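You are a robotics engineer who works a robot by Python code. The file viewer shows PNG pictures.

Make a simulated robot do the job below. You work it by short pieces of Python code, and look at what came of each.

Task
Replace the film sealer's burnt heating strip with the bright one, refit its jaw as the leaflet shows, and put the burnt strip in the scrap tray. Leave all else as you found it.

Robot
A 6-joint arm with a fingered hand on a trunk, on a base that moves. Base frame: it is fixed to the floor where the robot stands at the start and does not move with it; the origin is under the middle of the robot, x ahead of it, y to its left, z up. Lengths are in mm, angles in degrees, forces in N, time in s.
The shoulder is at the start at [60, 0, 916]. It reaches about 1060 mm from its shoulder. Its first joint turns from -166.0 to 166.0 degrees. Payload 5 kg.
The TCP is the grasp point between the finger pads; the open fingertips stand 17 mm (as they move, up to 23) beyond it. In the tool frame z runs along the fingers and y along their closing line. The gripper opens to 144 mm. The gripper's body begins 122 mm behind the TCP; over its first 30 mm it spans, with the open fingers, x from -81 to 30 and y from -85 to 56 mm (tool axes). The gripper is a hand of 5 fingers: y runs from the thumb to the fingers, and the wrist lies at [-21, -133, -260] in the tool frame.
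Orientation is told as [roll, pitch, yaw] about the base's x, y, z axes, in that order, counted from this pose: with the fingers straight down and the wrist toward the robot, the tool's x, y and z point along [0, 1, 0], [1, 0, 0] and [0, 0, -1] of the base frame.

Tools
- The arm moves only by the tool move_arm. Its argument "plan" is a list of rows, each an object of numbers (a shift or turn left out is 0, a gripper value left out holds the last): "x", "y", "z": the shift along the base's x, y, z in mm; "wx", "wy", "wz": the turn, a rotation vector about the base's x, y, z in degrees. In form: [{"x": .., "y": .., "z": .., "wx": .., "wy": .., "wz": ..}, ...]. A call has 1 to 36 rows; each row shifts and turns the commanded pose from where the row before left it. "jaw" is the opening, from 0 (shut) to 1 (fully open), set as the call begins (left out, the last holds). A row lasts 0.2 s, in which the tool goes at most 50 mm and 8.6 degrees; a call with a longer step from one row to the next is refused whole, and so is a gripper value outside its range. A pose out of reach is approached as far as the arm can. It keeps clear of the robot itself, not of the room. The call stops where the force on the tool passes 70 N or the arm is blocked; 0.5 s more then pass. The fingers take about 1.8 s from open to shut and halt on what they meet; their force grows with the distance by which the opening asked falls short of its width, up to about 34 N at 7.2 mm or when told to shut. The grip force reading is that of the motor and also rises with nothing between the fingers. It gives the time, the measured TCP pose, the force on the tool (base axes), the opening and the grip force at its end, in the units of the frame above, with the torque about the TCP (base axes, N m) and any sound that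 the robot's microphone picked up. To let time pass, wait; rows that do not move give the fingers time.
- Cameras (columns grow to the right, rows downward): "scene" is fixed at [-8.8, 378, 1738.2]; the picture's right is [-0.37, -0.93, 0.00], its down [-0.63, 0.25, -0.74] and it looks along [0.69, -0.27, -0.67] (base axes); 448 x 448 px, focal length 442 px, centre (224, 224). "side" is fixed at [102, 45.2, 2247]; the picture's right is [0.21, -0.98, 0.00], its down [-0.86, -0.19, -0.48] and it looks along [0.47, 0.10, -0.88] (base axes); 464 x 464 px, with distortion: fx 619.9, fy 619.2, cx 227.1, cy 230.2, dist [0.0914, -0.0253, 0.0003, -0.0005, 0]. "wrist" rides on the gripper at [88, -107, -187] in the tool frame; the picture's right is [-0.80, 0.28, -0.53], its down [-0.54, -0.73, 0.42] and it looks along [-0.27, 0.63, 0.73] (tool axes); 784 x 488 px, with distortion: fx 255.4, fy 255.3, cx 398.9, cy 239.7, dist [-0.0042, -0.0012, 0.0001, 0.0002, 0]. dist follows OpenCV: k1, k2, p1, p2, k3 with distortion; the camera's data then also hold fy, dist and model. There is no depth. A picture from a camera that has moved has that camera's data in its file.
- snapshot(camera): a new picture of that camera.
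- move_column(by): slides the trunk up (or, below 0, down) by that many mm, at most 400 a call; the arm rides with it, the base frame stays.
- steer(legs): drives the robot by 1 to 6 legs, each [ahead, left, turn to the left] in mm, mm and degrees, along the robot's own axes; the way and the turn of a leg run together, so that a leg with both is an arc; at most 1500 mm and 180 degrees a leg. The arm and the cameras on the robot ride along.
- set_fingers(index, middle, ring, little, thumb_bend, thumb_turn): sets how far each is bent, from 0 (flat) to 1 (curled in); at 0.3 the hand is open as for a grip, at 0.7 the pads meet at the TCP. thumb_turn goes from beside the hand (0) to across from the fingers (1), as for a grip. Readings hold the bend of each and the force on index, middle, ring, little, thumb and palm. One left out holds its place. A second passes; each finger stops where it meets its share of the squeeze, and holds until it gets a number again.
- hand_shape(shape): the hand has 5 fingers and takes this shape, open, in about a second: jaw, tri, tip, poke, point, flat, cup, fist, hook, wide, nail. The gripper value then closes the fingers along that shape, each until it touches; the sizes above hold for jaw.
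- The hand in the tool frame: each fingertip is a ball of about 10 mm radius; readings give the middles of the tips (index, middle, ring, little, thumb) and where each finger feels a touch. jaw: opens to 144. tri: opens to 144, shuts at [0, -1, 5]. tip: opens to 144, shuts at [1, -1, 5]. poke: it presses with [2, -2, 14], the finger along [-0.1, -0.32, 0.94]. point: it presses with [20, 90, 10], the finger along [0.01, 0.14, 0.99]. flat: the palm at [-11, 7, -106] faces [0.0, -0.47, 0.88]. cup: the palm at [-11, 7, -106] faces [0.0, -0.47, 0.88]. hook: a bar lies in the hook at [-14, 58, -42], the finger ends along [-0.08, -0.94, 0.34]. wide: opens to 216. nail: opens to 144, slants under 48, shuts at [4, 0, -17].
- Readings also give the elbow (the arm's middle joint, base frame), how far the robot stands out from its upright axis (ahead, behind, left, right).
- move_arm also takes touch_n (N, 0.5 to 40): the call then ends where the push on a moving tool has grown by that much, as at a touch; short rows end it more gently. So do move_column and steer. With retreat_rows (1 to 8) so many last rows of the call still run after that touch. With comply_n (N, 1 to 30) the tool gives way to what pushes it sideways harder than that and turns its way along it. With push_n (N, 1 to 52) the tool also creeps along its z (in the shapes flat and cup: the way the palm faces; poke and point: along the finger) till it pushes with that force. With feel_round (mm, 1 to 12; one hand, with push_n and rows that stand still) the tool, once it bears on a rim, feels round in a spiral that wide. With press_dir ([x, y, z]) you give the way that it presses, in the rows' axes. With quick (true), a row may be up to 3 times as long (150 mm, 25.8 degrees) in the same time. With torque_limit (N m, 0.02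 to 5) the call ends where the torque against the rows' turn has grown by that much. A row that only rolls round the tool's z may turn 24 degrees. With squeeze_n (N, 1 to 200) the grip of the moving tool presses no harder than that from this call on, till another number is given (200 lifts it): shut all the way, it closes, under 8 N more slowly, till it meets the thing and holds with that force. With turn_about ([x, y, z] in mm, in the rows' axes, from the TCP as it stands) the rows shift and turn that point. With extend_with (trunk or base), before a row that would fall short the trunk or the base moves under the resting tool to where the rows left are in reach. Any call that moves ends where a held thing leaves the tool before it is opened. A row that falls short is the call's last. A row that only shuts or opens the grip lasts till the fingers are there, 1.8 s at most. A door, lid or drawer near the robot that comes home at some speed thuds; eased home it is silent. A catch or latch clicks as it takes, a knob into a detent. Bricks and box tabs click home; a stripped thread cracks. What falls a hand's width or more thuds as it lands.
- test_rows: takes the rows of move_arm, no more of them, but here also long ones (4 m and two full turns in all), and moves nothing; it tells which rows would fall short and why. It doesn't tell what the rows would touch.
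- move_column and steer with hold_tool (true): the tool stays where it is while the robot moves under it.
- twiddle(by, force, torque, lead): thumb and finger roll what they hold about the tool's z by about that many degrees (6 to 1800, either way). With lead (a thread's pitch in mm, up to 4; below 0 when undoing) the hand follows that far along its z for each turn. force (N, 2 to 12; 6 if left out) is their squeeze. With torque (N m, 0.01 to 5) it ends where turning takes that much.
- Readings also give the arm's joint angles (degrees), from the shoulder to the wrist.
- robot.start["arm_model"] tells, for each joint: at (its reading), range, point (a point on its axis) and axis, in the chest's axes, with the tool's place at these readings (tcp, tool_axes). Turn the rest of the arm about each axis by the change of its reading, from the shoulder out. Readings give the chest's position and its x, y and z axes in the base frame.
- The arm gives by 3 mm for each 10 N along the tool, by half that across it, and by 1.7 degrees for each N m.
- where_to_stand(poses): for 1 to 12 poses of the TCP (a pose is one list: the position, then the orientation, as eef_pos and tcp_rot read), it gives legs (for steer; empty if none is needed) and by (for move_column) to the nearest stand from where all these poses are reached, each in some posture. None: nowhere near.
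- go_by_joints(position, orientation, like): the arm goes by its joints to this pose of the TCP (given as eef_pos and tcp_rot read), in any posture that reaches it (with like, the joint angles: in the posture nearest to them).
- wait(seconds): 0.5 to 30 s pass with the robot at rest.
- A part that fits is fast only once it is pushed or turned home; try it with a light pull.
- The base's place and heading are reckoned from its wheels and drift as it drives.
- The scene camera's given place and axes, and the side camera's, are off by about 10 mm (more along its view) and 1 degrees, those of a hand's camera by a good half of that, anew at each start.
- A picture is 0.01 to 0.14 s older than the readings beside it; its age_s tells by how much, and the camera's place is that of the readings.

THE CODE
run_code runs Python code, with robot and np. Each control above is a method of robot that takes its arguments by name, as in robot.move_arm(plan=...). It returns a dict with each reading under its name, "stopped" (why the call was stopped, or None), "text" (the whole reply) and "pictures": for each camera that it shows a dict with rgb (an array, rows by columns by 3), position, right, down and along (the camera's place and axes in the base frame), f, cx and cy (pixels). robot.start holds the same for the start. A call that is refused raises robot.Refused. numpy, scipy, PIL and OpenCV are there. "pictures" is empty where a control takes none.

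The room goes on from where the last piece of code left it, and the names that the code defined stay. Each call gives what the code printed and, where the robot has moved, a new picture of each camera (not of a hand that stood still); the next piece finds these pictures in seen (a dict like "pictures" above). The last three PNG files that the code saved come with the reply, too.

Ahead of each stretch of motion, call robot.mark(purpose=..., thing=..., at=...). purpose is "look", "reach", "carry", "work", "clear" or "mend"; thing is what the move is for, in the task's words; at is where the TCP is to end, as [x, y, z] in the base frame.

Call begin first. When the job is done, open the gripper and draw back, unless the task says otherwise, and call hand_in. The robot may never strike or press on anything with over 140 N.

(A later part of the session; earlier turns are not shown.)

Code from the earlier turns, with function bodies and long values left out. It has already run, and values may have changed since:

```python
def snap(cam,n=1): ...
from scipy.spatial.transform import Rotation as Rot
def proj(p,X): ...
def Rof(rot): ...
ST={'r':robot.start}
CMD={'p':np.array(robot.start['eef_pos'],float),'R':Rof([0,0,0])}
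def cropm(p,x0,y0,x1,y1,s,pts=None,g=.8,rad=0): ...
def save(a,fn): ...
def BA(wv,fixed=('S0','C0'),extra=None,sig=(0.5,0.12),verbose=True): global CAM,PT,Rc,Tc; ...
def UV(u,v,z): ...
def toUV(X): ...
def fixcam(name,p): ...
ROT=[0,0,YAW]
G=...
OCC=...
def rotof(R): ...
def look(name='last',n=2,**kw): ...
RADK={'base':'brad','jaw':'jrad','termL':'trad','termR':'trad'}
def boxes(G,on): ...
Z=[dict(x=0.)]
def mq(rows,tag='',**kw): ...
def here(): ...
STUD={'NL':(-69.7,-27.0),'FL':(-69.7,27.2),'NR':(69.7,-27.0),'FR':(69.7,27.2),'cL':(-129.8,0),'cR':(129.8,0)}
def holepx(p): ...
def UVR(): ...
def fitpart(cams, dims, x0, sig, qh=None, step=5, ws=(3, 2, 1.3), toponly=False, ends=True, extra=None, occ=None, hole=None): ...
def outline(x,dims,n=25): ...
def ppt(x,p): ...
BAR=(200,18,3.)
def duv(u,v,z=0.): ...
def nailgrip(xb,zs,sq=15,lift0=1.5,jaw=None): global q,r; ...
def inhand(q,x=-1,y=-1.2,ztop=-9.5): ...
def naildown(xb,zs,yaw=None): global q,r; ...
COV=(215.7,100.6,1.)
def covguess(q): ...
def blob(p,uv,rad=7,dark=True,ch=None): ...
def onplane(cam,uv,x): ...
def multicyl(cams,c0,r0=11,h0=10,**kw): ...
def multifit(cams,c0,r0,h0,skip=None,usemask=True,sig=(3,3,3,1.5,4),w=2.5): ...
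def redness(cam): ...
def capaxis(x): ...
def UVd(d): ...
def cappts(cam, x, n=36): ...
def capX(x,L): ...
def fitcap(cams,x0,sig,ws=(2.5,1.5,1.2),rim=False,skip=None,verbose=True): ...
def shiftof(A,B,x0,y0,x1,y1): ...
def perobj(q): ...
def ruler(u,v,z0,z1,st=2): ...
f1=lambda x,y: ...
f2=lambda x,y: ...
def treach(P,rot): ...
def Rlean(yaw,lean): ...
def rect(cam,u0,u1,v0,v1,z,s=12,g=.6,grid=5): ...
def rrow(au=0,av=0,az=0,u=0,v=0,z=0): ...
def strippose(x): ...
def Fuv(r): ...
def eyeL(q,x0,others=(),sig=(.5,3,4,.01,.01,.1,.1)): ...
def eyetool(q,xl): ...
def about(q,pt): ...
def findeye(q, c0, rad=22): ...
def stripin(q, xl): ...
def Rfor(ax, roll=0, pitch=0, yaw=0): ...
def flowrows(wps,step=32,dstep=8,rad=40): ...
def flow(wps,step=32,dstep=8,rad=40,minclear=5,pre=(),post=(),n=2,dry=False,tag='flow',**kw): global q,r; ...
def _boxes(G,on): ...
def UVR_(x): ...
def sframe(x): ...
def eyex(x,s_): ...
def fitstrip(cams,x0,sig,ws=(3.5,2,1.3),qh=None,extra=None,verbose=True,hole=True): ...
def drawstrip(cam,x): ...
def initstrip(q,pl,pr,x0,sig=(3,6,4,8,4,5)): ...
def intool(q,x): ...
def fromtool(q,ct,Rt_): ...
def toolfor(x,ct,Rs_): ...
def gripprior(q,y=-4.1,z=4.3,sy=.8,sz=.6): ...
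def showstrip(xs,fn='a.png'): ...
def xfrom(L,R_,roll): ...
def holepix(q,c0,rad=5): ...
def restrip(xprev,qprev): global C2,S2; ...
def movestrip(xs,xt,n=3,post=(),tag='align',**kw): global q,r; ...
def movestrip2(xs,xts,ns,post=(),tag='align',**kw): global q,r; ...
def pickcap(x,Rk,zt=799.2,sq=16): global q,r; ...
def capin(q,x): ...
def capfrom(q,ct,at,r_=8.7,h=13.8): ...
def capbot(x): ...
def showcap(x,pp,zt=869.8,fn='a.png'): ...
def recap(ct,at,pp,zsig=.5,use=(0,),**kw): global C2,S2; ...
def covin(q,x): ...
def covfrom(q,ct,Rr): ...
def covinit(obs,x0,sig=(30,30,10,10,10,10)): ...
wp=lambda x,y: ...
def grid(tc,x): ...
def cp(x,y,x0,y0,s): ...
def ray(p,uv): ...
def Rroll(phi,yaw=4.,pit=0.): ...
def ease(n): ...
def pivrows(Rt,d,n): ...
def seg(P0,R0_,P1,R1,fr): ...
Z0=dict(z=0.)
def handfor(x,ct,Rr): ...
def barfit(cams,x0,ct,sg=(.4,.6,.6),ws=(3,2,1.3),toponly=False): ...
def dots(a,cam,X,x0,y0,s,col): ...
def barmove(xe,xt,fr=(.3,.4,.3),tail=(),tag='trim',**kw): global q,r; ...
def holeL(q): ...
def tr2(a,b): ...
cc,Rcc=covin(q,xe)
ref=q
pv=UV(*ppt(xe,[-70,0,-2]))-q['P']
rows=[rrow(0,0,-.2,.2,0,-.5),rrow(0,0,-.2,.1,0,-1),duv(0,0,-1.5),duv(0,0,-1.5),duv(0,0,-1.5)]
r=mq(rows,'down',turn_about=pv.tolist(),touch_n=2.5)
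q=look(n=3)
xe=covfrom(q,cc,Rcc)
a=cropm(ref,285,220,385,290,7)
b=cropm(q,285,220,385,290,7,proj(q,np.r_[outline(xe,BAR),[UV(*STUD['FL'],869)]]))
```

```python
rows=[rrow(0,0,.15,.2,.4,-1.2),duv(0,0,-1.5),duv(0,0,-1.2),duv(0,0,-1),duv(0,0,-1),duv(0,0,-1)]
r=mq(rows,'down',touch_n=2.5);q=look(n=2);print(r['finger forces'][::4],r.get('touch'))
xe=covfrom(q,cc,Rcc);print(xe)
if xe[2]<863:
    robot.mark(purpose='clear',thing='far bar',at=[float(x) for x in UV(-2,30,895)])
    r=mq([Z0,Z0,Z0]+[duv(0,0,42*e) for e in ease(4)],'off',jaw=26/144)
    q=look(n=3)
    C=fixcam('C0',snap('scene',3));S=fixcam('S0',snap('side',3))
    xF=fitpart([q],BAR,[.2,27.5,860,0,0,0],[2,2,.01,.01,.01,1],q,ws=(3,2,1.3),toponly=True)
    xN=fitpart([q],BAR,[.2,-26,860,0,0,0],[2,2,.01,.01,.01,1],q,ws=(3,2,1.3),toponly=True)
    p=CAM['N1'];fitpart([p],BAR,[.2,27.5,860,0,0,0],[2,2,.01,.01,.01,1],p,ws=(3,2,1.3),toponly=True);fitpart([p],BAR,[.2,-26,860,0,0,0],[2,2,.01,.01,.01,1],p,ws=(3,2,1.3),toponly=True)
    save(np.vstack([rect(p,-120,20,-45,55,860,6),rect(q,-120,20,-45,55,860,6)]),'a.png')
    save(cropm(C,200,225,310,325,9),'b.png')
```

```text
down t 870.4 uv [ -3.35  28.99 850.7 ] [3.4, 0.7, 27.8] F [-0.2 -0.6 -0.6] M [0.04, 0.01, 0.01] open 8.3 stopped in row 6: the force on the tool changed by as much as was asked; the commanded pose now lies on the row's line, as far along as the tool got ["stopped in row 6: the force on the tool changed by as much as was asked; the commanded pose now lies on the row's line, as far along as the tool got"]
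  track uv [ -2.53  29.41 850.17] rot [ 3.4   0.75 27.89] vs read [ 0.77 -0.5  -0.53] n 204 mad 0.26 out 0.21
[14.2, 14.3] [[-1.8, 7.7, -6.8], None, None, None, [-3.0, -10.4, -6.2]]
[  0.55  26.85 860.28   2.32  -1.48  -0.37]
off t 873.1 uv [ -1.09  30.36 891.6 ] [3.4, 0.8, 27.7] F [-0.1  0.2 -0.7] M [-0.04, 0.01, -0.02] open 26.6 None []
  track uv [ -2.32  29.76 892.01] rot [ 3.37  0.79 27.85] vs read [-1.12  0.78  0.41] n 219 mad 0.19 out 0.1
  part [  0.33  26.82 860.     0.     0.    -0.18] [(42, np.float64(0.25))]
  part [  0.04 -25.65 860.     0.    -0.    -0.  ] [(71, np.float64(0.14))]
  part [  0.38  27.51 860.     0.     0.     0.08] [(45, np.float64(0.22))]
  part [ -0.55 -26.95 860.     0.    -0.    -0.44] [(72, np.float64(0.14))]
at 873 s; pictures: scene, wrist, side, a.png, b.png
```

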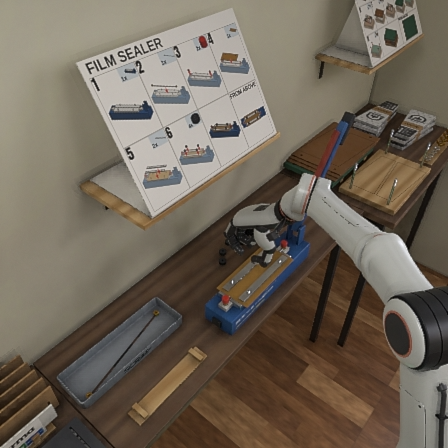

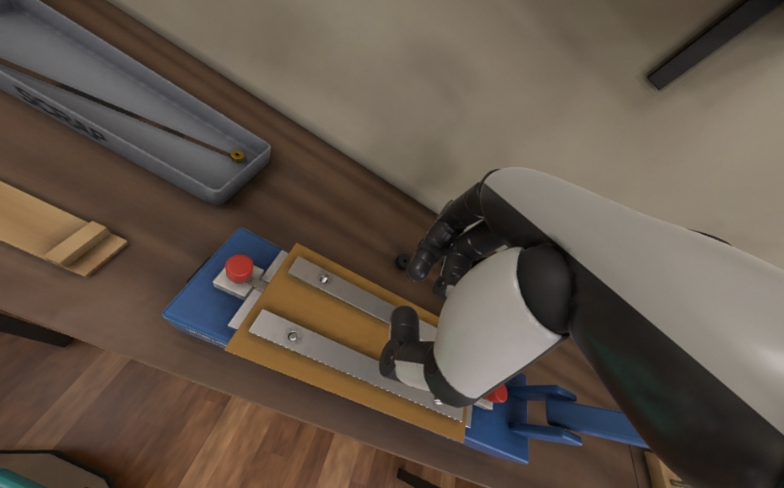

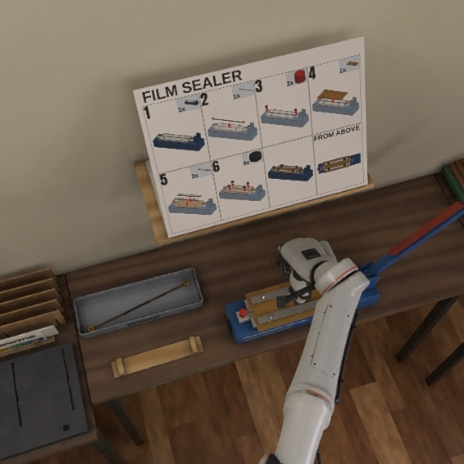

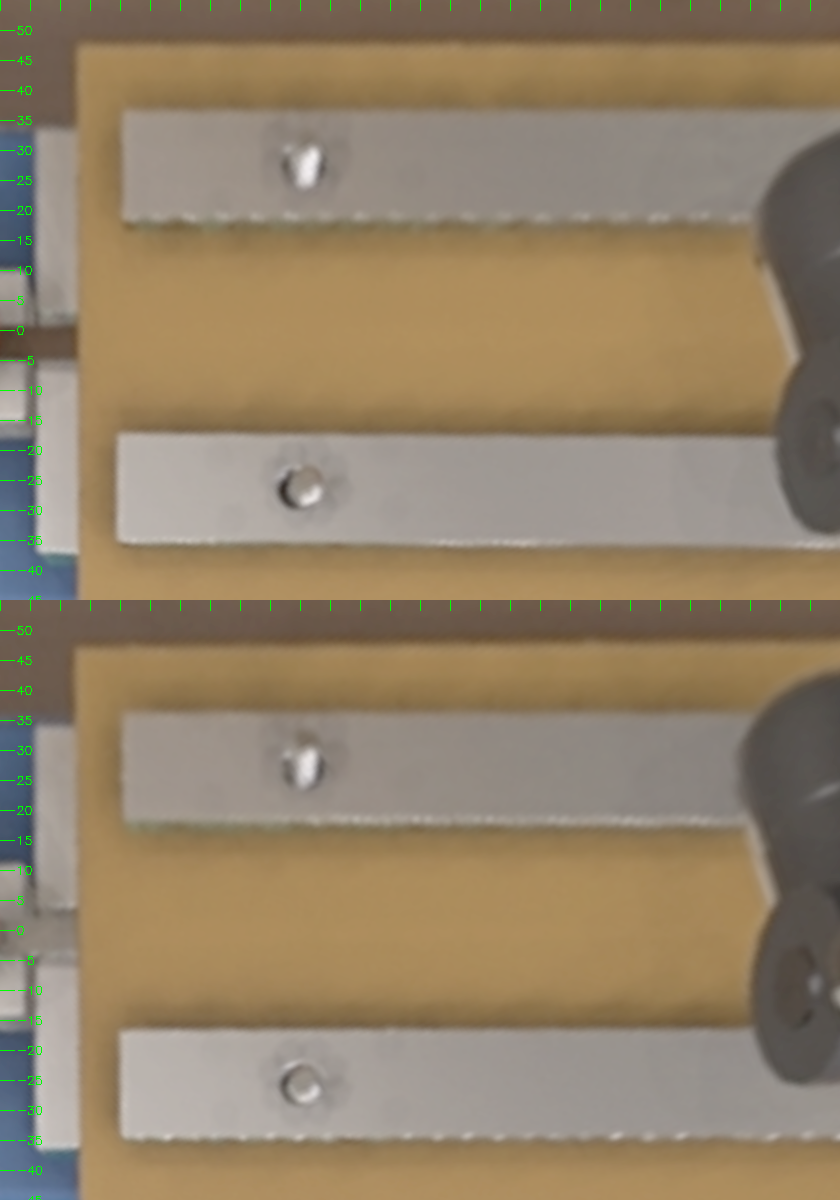

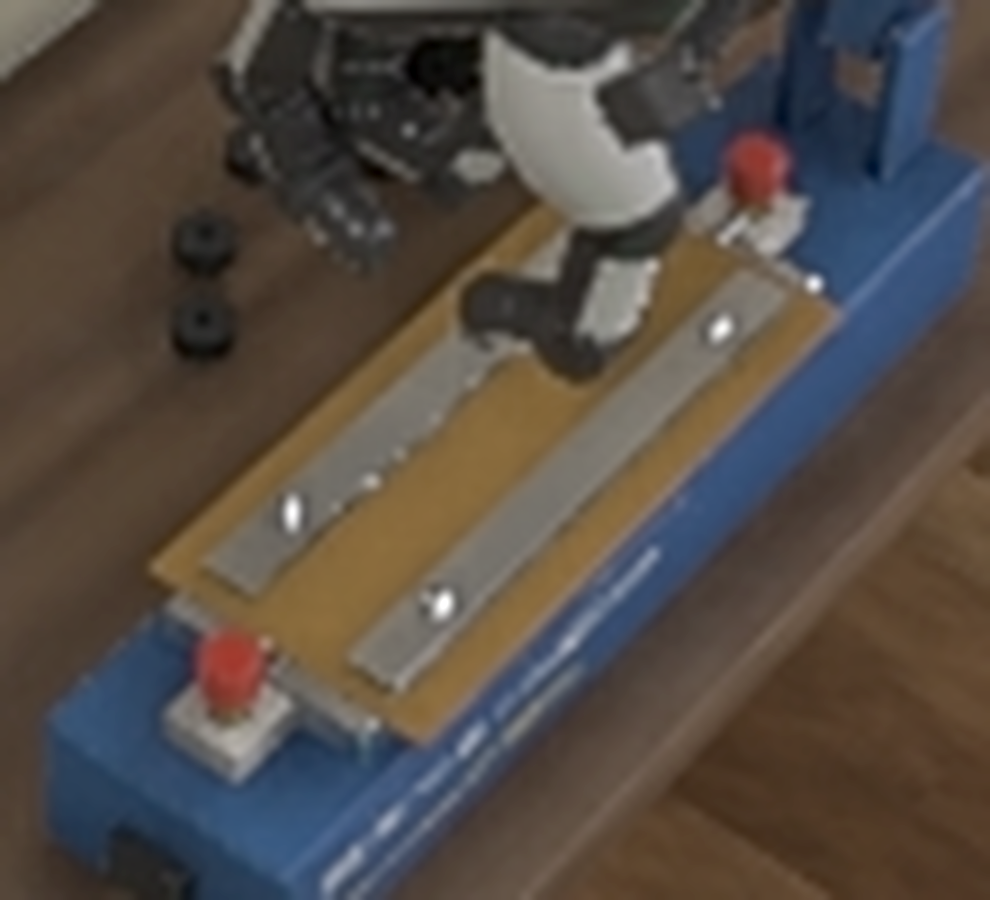

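```python
print(boxes(G,{'cover','barN','barF'}).keys(),RADK)
```

```text
dict_keys(['base', 'jaw', 'termL', 'termR', 'cover', 'barN', 'barF', 'rest', 'table', 'tray']) {'base': 'brad', 'jaw': 'jrad', 'termL': 'trad', 'termR': 'trad'}
at 873 s; pictures: none, as the robot has not moved
```

```python
_boxes_prev=boxes
def boxes(G,on):
    B=_boxes_prev(G,on)
    if 'cover' in B: B['cover']=([-107.73,-49.85,854.35],[107.97,50.75,855.15],.47,(0,0),0.)
    if 'barN' in B: B['barN']=([-100,-34.9,855.15],[100,-16.6,860.3],0.,(0,0),0.)
    if 'barF' in B: B['barF']=([-99.7,17.6,855.15],[100.3,35.9,860.3],-.18,(0,0),0.)
    return B
ON={'cover','barN','barF'};OCC.pop('barN',None)
q=look(n=3)
print(_boxes_prev(G,ON)['cover'])
# nuts from the side picture taken while the hand was over the near bar and from now
C=fixcam('C0',snap('scene',4));S=fixcam('S0',snap('side',4))
save(np.vstack([rect(C,-20,170,110,210,794.7,5),rect(S,-20,170,110,210,794.7,5)]),'a.png')
p=CAM['BF1'];save(rect(p,-20,170,110,210,794.7,5),'b.png')
```

```text
track uv [ -2.35  29.67 892.  ] rot [ 3.38  0.76 27.87] vs read [-1.22  0.76  0.4 ] n 221 mad 0.12 out 0.02
([np.float64(-107.63135555677384), np.float64(-49.69802563273135), 854.6], [np.float64(108.27254807395992), 50.8, 855.4], np.float64(0.04384419877509611), (0, 0), 0.0)
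at 873 s; pictures: a.png, b.png
```

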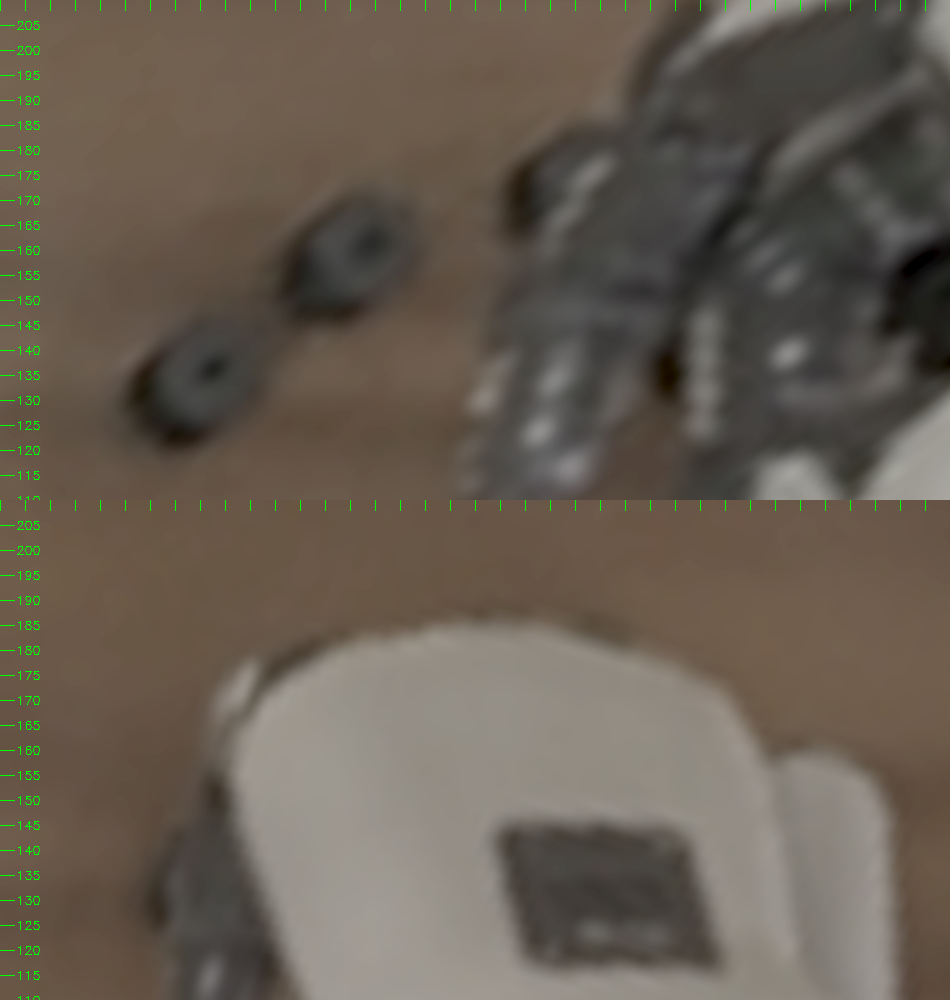

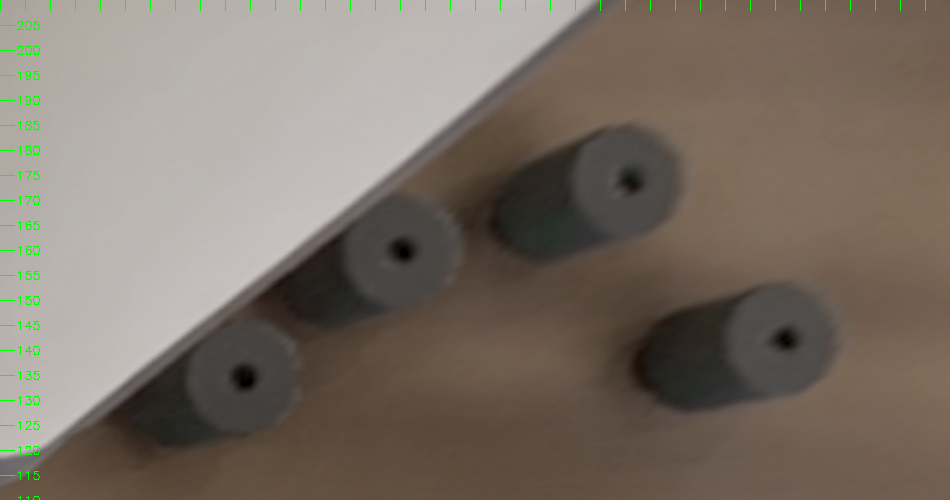

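```python
NT={'NL':(22.5,136.),'FL':(54.,161.),'NR':(98.,174.),'FR':(129.,143.5)}
PIN=np.array([.3,-1.6,0])
def fitnut(x0,sig=(3,3,.3,.01,.01,.05,.05),verbose=True,ws=(3,2,1.3),**kw):
    return fitcap([q],x0,sig,ws=ws,verbose=verbose,**kw)
def shownut(x,fn='a.png',more=None,s=10,h=40):
    c=proj(q,UV(*x[:3])).astype(int);X,_=capX(x,cappts(q,x));X=X[::2]
    if more is not None: X=np.r_[X,more]
    a=cropm(q,c[0]-h,c[1]-h,c[0]+h,c[1]+h,s*.6);b=cropm(q,c[0]-h,c[1]-h,c[0]+h,c[1]+h,s*.6,proj(q,X));save(np.hstack([a,b]),fn)
k='NL';Rk=Rof(ROT);tg=UV(*NT[k],817)-Rk@PIN
robot.mark(purpose='reach',thing='near left nut',at=[float(tg[0]),float(tg[1]),798.])
r=robot.hand_shape(shape='tip');ST['r']=r
t_=toUV(tg)
wps=[(UV(15,112,893),Rk),(UV(t_[0],t_[1],850),Rk),(tg,Rk)]
r=flow(wps,step=22,rad=25,minclear=3,jaw=.215,squeeze_n=6,n=3)
print(r['fingertips'])
x=fitnut([*NT[k],794.7,0,0,11,11.6]);print((UV(*x[:3])-q['P'])@q['Rt'])
shownut(x)
```

```text
rows 11 clear {'shelf': 16, 'leaf': 35, 'sealer': 27, 'jaw': 21}
flow t 876.9 uv [ 22.86 137.18 817.8 ] [-0.2, -0.1, 29.2] F [ 0.3 -0.4 -0.7] M [-0.01, -0.02, -0.02] open 28.7 None []
  track uv [ 22.64 138.25 816.74] rot [-0.27 -0.07 29.33] vs read [ 0.83  0.72 -1.06] n 85 mad 0.13 out 0.02
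      err uv [-0.16  0.65 -0.26]
[[-0.4, 23.7, 6.3], [-12.1, -6.7, -68.1], [-34.8, -10.2, -79.1], [-51.6, -12.2, -89.0], [0.3, -25.2, 4.2]]
  cap [ 22.63 137.62 794.64  -0.    -0.    10.98  11.59] [(32, np.float64(0.27))]
[ 0.12 -0.66 22.09]
at 877 s; pictures: scene, wrist, side, a.png
```

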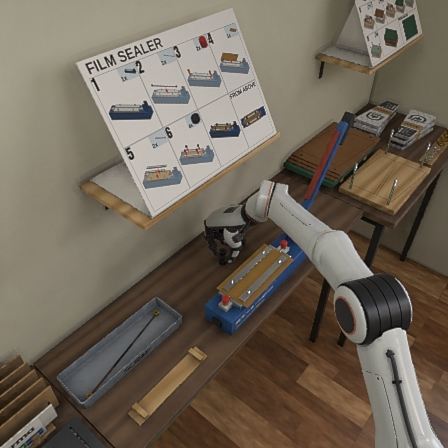

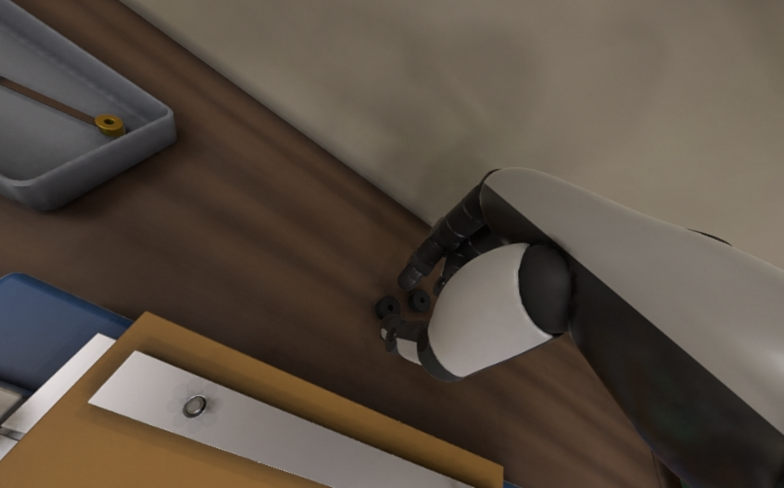

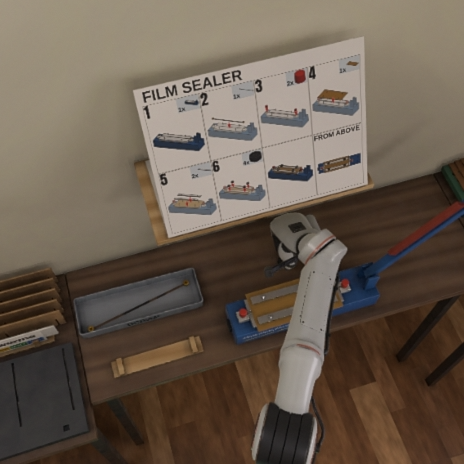

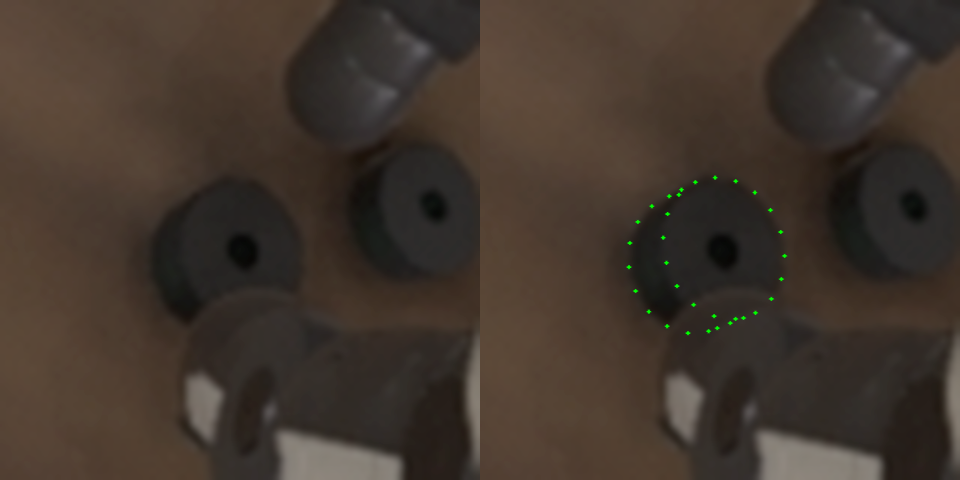

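```python
tg=UV(x[0],x[1],800.5)-Rk@PIN
here();rows=seg(CMD['p'],CMD['R'],tg,Rk,[.2,.3,.3,.2])+[dict(z=-1.)]*4
r=mq(rows,'down',touch_n=2.5);q=look(n=3);print(r.get('touch'))
x=fitnut(x);e=(UV(*x[:3])-q['P'])@q['Rt'];print('nut in tool',e)
shownut(x)
```

```text
down t 878.7 uv [ 24.27 139.49 798.1 ] [-0.2, -0.1, 29.2] F [-0.5  0.9  0.8] M [-0.03, 0.04, 0.0] open 32.1 None []
  track uv [ 23.42 140.2  797.68] rot [-0.25  0.03 29.33] vs read [ 0.21  1.09 -0.42] n 73 mad 0.11 out 0.03
None
  cap [ 23.46 136.99 794.6   -0.    -0.    10.96  11.59] [(32, np.float64(0.21))]
nut in tool [-0.02 -3.2   3.08]
at 879 s; pictures: scene, wrist, side, a.png
```

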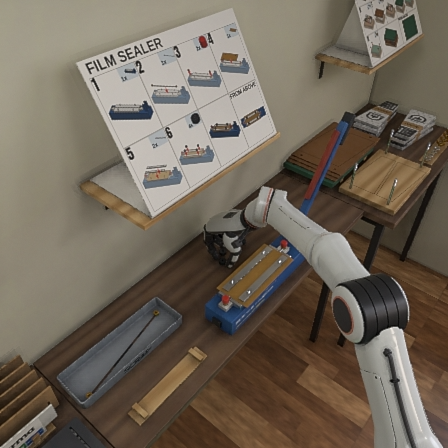

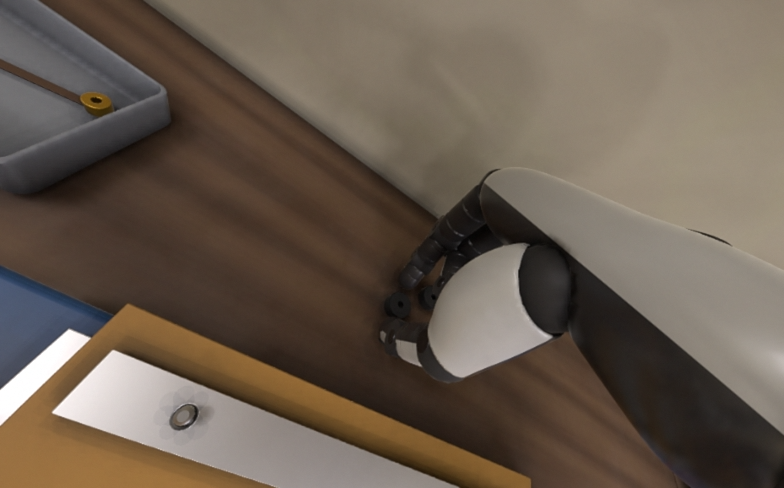

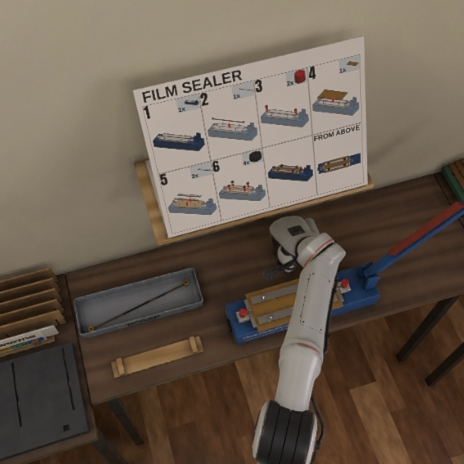

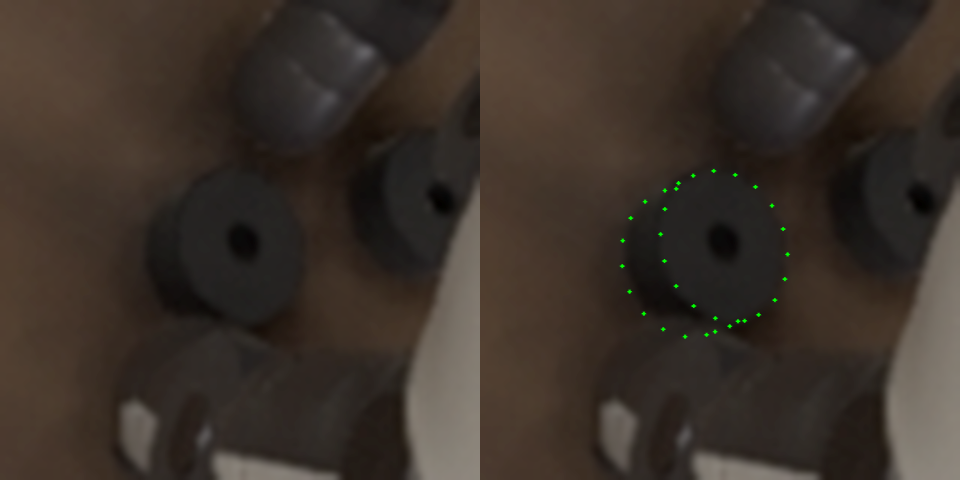

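```python
d=q['Rt']@np.r_[(e-PIN)[:2],0]
r=mq([dict(x=float(d[0]),y=float(d[1]),z=-.5)]+Z*4,'shut',jaw=0,squeeze_n=9);q=look(n=2,verbose=False);print(toUV(q['P']),r['finger forces'][::4],r.get('touch'),r['fingertips'][::4])
x=fitnut(x);e=(UV(*x[:3])-q['P'])@q['Rt'];print('nut in tool',e)
robot.mark(purpose='carry',thing='near left nut',at=[float(v_) for v_ in UV(*STUD['NL'],881)])
r=mq([dict(z=25*e_) for e_ in ease(4)],'lift');q=look(n=3,verbose=False);print(r['finger forces'][::4],r.get('touch'))
x=fitnut(capfrom(q,e,[0,0,-1.],11,11.6),[2,2,.5,4,4,.05,.05]);ct,at=capin(q,x);print('in tool',ct,at)
shownut(x)
```

```text
shut t 880.2 uv [ 24.36 137.6  797.7 ] [0.1, 0.0, 29.1] F [1.02 0.44 3.09] M [0.01, -0.08, -0.04] open 18.1 None []
[ 23.63 138.45 797.62] [10.4, 7.7] [[1.4, 13.3, 9.1], None, None, None, [-0.4, -11.1, 3.8]] [[0.7, 18.2, 6.4], [-0.5, -18.2, 4.0]]
  cap [ 23.11 138.45 794.57  -0.    -0.    10.95  11.58] [(29, np.float64(0.31))]
nut in tool [0.52 0.01 3.05]
lift t 881.5 uv [ 23.06 135.69 821.2 ] [0.1, 0.1, 29.2] F [ 0.8  1.6 -0.3] M [-0.03, 0.01, 0.0] open 18.1 None []
[7.7, 7.6] [[0.9, 11.3, 5.7], None, None, None, [0.0, -10.7, 3.9]]
  cap [ 21.59 137.83 817.44  -3.1   -3.21  10.99  11.59] [(27, np.float64(0.2))]
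in tool [0.91 0.16 3.17] [ 0.06  0.05 -1.  ]
at 881 s; pictures: scene, wrist, side, a.png
```

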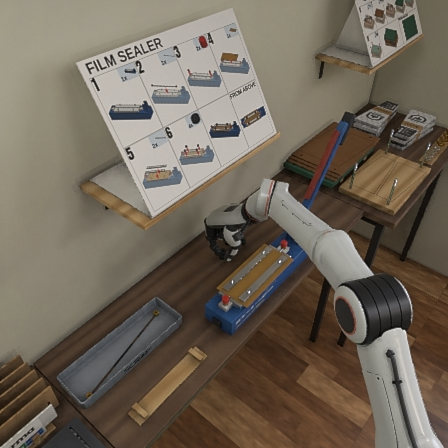

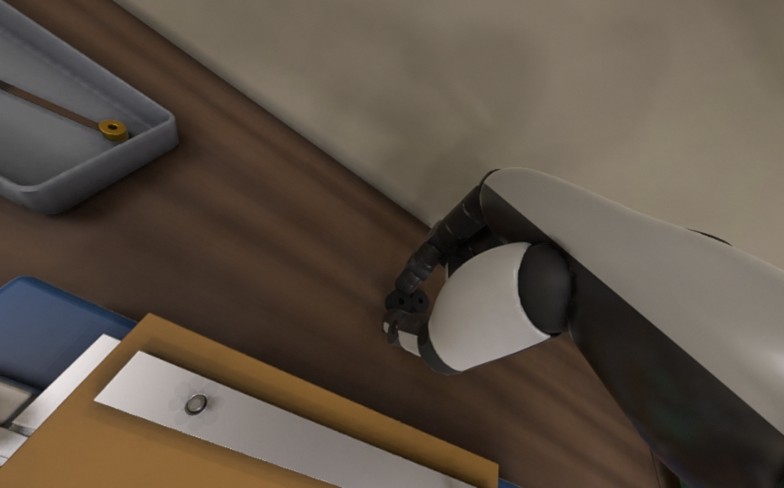

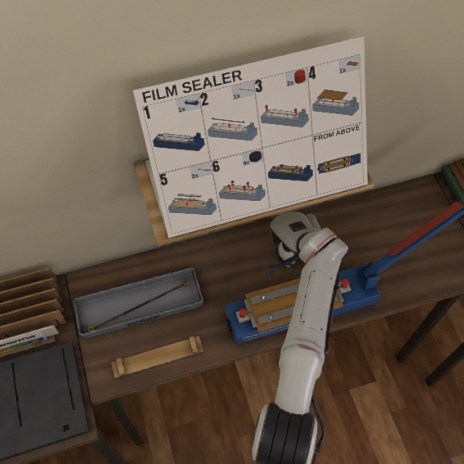

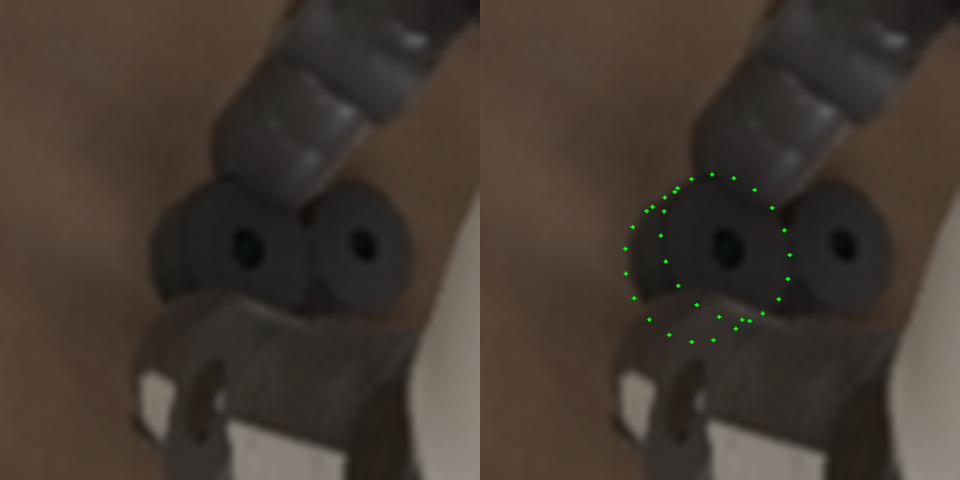

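```python
def holetool(q,z=3.1):
    h=holepx(q);o,v=ray(q,h);o=(o-q['P'])@q['Rt'];v=v@q['Rt'];return o+v*(z-o[2])/v[2]
print(holepx(q),holetool(q))
ht=holetool(q)
k='NL';Y1={'NL':100,'FL':90,'NR':85,'FR':77};Y0={'NL':-60,'FL':-50,'NR':-70,'FR':-53}
Rk=Rof([0,0,Y1[k]]);tg=UV(*STUD[k],888)-Rk@(ht*[1,1,0]);t_=toUV(tg)
wps=[(UV(10,110,897),Rof([0,0,35])),(UV(t_[0]+8,t_[1]+15,903),Rof([0,0,95])),(tg,Rk)]
flow(wps,step=30,rad=30,dry=True)
r=flow(wps,step=30,rad=30,minclear=3,n=3)
print(r['finger forces'][::4],r.get('touch'),holetool(q))
x=fitnut(capfrom(q,ct,[0,0,-1.],11,11.6),[2,2,.3,4,4,.05,.05]);ct,at=capin(q,x);print('in tool',ct,at,'bottom',capbot(x))
shownut(x,more=[UV(*STUD[k],z) for z in(860,870)])
```

```text
[401.   301.22] [ 0.36 -0.36  3.1 ]
rows 16 clear {'shelf': 20, 'leaf': 38, 'sealer': 28, 'jaw': 17}
rows 16 clear {'shelf': 20, 'leaf': 38, 'sealer': 28, 'jaw': 17}
flow t 885.2 uv [-67.88 -26.9  888.9 ] [0.2, -0.4, 99.9] F [ 0.1 -0.7  0.1] M [0.02, -0.01, 0.03] open 18.1 None []
  track uv [-68.53 -28.19 889.84] rot [  0.1   -0.29 100.03] vs read [-1.43 -0.07  0.94] n 200 mad 0.09 out 0.02
      err uv [ 1.39 -1.64  1.84]
[7.9, 7.9] [[0.3, 11.8, 4.6], None, None, None, [0.8, -10.4, 3.7]] [1.34 0.02 3.1 ]
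  cap [-69.2  -28.59 886.64  -1.79  -3.04  10.99  11.59] [(29, np.float64(0.17))]
in tool [0.6  0.49 3.2 ] [-0.01  0.07 -1.  ] bottom [-68.59 -28.95 875.07]
at 885 s; pictures: scene, wrist, side, a.png
```

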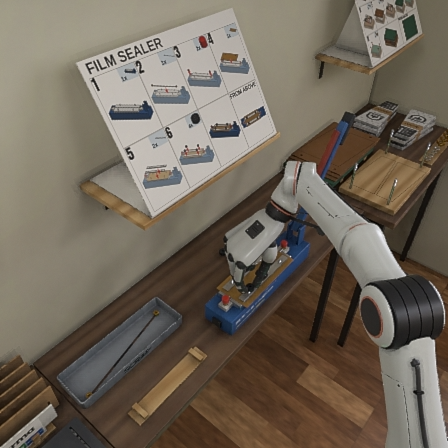

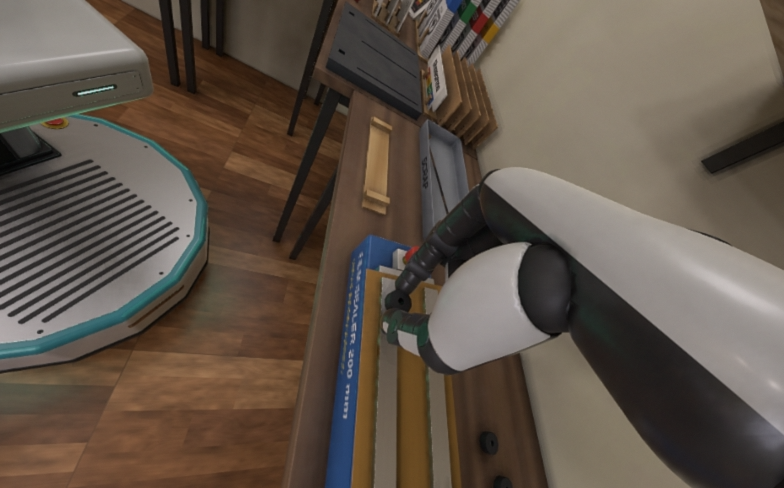

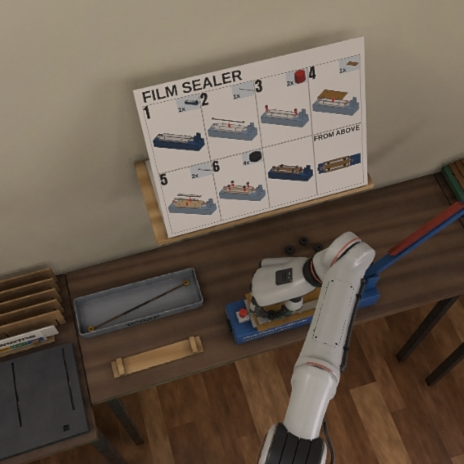

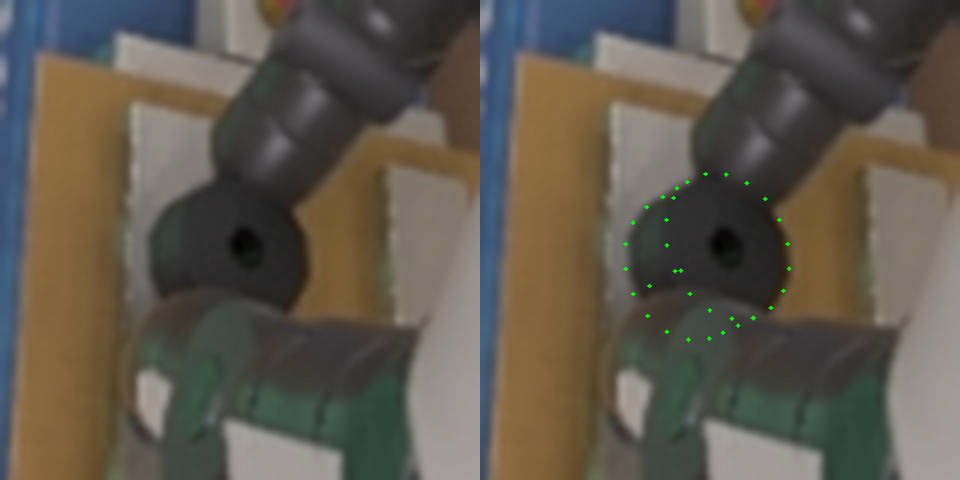

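```python
STUD['NL']=(-69.8,-26.8)
AT=np.array([0,.066,-1.]);AT/=np.linalg.norm(AT)
RL=Rot.align_vectors([[0,0,-1.]],[AT])[0].as_matrix()   # tool-frame turn that stands the nut upright
def Rn(yaw): return Rof([0,0,yaw])@RL
print(Rn(100)@AT,rotof(Rn(100)))
ct=np.array([.7,.35,3.15]);cb=ct-11.6*AT
tg=UV(*STUD[k],871.5)-Rn(Y1[k])@cb
here();r=mq(seg(CMD['p'],CMD['R'],tg,Rn(Y1[k]),[.25,.35,.28,.12]),'centre',touch_n=2);q=look(n=3)
print('bottom',toUV(q['P']+q['Rt']@cb),r.get('touch'))
x=fitnut(capfrom(q,ct,AT,11,11.6),[2,2,.3,2,2,.3,.05]);print('in tool',*capin(q,x),'bottom',capbot(x))
shownut(x,more=[UV(*STUD[k],z) for z in(860,870)])
```

```text
[ 0. -0.  1.] [  0.    -3.78 100.  ]
centre t 886.3 uv [-69.28 -26.12 886.1 ] [0.3, -3.7, 100.0] F [-0.4 -1.   0.7] M [0.03, 0.02, -0.02] open 18.1 None []
  track uv [-69.43 -26.7  886.18] rot [  0.17  -3.66 100.08] vs read [-0.58 -0.15  0.08] n 192 mad 0.09 out 0.02
bottom [-70.18 -27.23 871.46] [[0.6, 10.6, 4.7], None, None, None, [0.5, -11.8, 3.9]]
  cap [-70.61 -26.96 883.04  -0.82  -0.49  10.79  11.59] [(29, np.float64(0.18))]
in tool [0.63 0.83 3.2 ] [-0.01  0.08 -1.  ] bottom [-70.51 -27.13 871.45]
at 886 s; pictures: scene, wrist, side, a.png
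```

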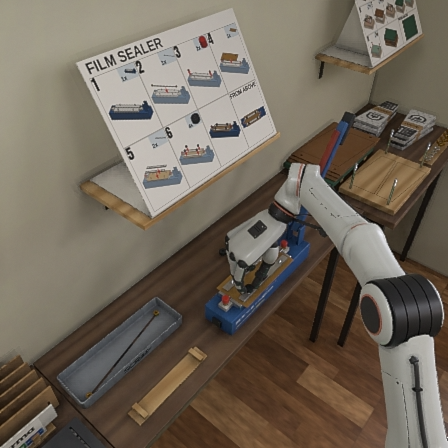

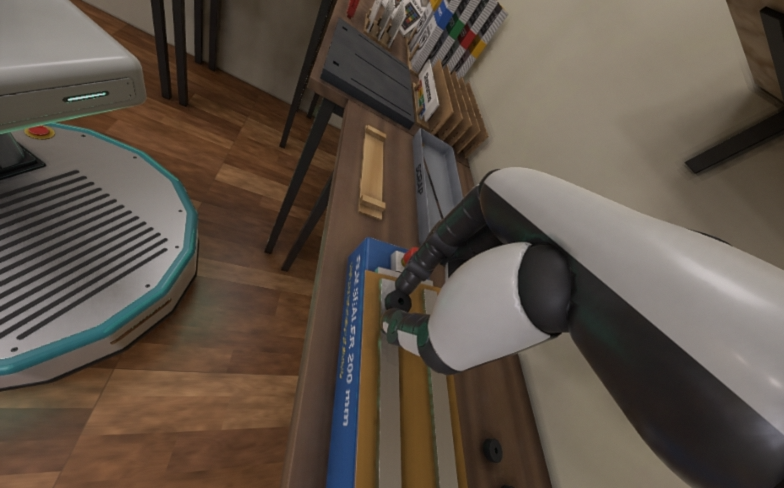

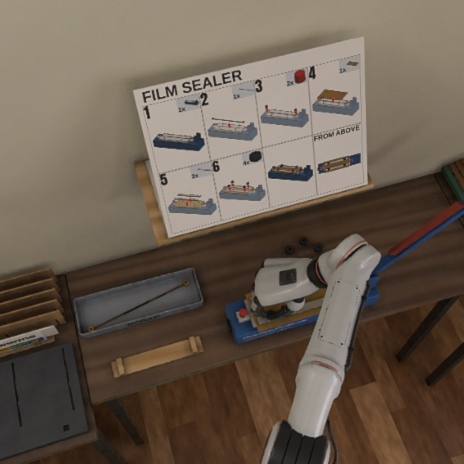

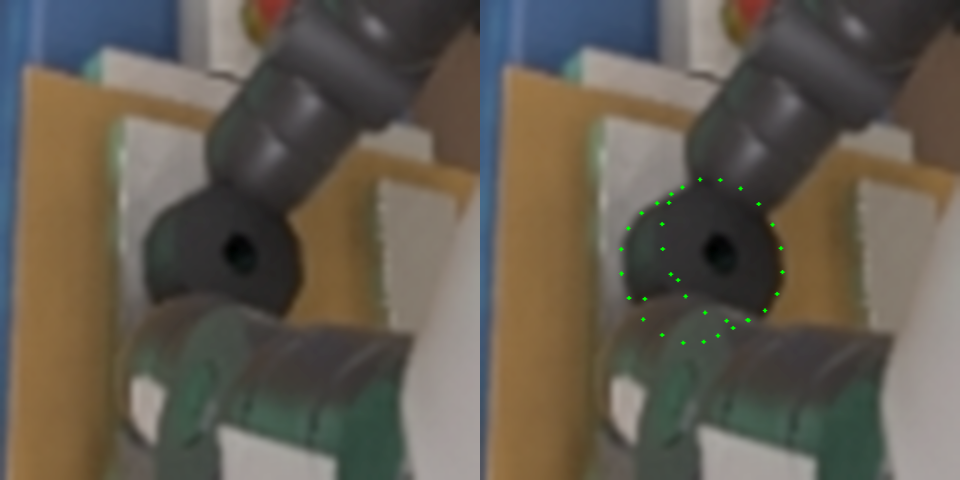

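```python
r=mq([duv(.5,.4,-.8)]+[dict(z=-1.2)]*8,'down',touch_n=2);q=look(n=3)
print('bottom',toUV(q['P']+q['Rt']@cb),r.get('touch'))
x=fitnut(capfrom(q,ct,AT,11,11.6),[1,1,1,2,2,.1,.05]);print('in tool',*capin(q,x),'bottom',capbot(x))
shownut(x,more=[UV(*STUD[k],z) for z in(860,870)])
```

```text
down t 888.1 uv [-68.28 -24.74 880.9 ] [0.3, -3.7, 99.9] F [-0.6  0.4 -1.4] M [-0.05, -0.03, 0.01] open 18.1 stopped in row 6: the force on the tool changed by as much as was asked; the commanded pose now lies on the row's line, as far along as the tool got ["stopped in row 6: the force on the tool changed by as much as was asked; the commanded pose now lies on the row's line, as far along as the tool got"]
  track uv [-68.58 -25.62 880.46] rot [  0.21  -3.6  100.08] vs read [-0.92 -0.17 -0.44] n 189 mad 0.09 out 0.01
bottom [-69.31 -26.16 865.74] [[1.5, 11.1, 4.8], None, None, None, [0.8, -10.6, 4.2]]
  cap [-69.73 -26.33 877.27   0.06  -0.97  11.    11.6 ] [(30, np.float64(0.18))]
in tool [1.04 0.65 3.24] [ 0.01  0.08 -1.  ] bottom [-69.53 -26.32 865.68]
at 888 s; pictures: scene, wrist, side, a.png
```

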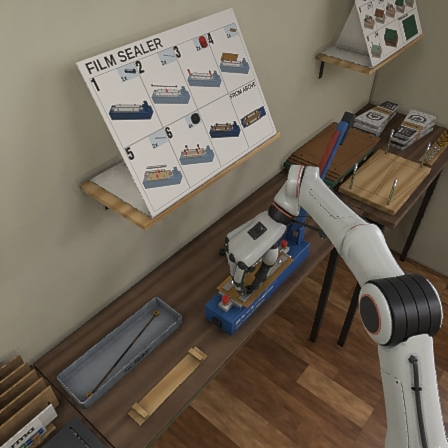

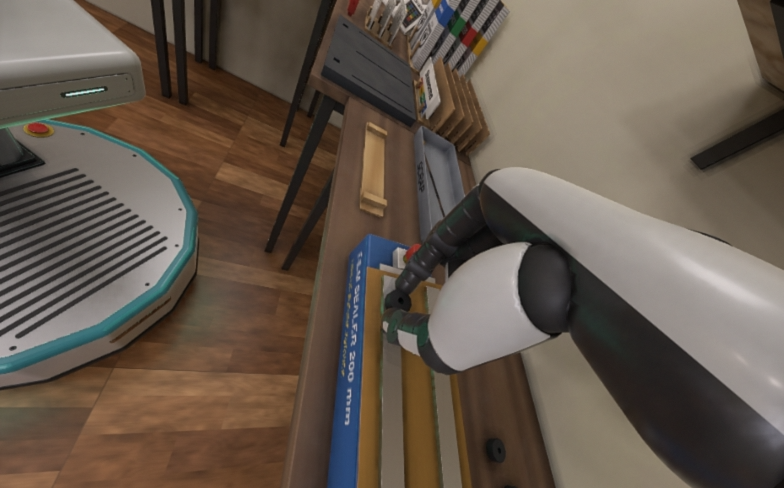

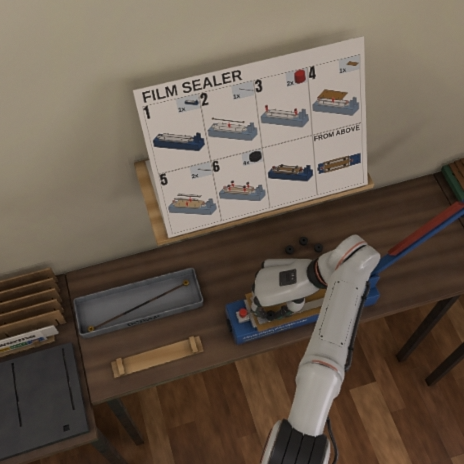

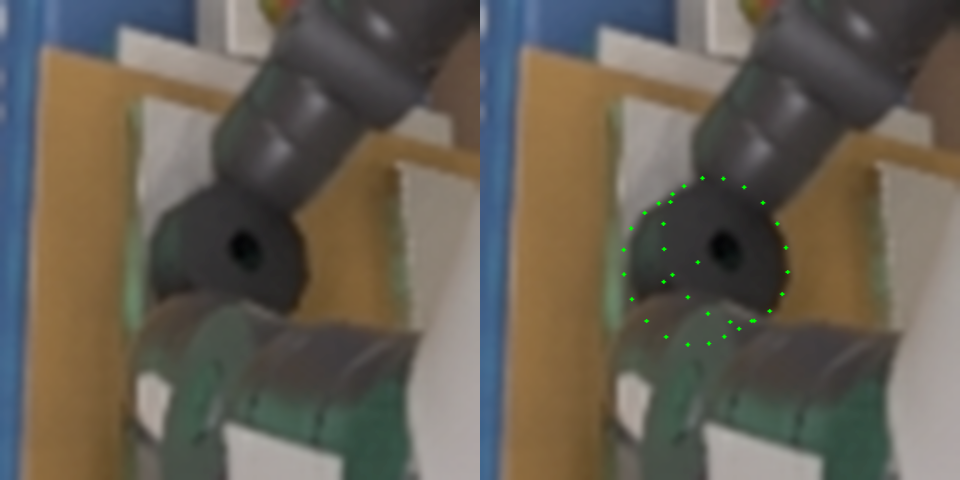

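```python
robot.mark(purpose='work',thing='near left nut',at=[float(v_) for v_ in UV(*STUD['NL'],877.6)])
r=mq([duv(-.3,-.4,0)]+Z*3,'press',push_n=3,press_dir=[0,0,-1]);q=look(n=3)
print('bottom',toUV(q['P']+q['Rt']@cb),r.get('touch'),Fuv(r))
x=fitnut(capfrom(q,ct,AT,11,11.6),[1,1,1,2,2,.1,.05]);print('in tool',*capin(q,x),'bottom',capbot(x))
shownut(x,more=[UV(*STUD[k],z) for z in(860,870)])
for nm in ['W7','W8']:
    p=CAM[nm];print(nm,toUV(p['P']))
qq=q;ims=[]
for p in (CAM['W7'],CAM['W8'],qq): ims.append(cropm(p,350,255,450,355,4))
save(np.hstack(ims),'b.png')
```

```text
press t 889.0 uv [-68.26 -25.32 880.9 ] [0.2, -3.7, 99.8] F [-0.18 -0.04  3.01] M [-0.05, -0.06, -0.03] open 16.2 None []
  track uv [-68.44 -26.22 880.42] rot [  0.14  -3.58 100.03] vs read [-0.87 -0.28 -0.48] n 191 mad 0.09 out 0.01
bottom [-69.16 -26.75 865.7 ] [[1.5, 11.4, 5.8], None, None, None, [-0.2, -9.7, 5.5]] [-0.05 -0.18  3.01]
  cap [-69.67 -26.45 877.45   0.11  -1.27  10.99  11.59] [(31, np.float64(0.17))]
in tool [0.61 0.9  3.04] [ 0.01  0.08 -1.  ] bottom [-69.41 -26.43 865.86]
W7 [-70.08 -25.65 879.87]
W8 [-70.65 -27.98 884.47]
at 889 s; pictures: scene, wrist, side, a.png, b.png
```

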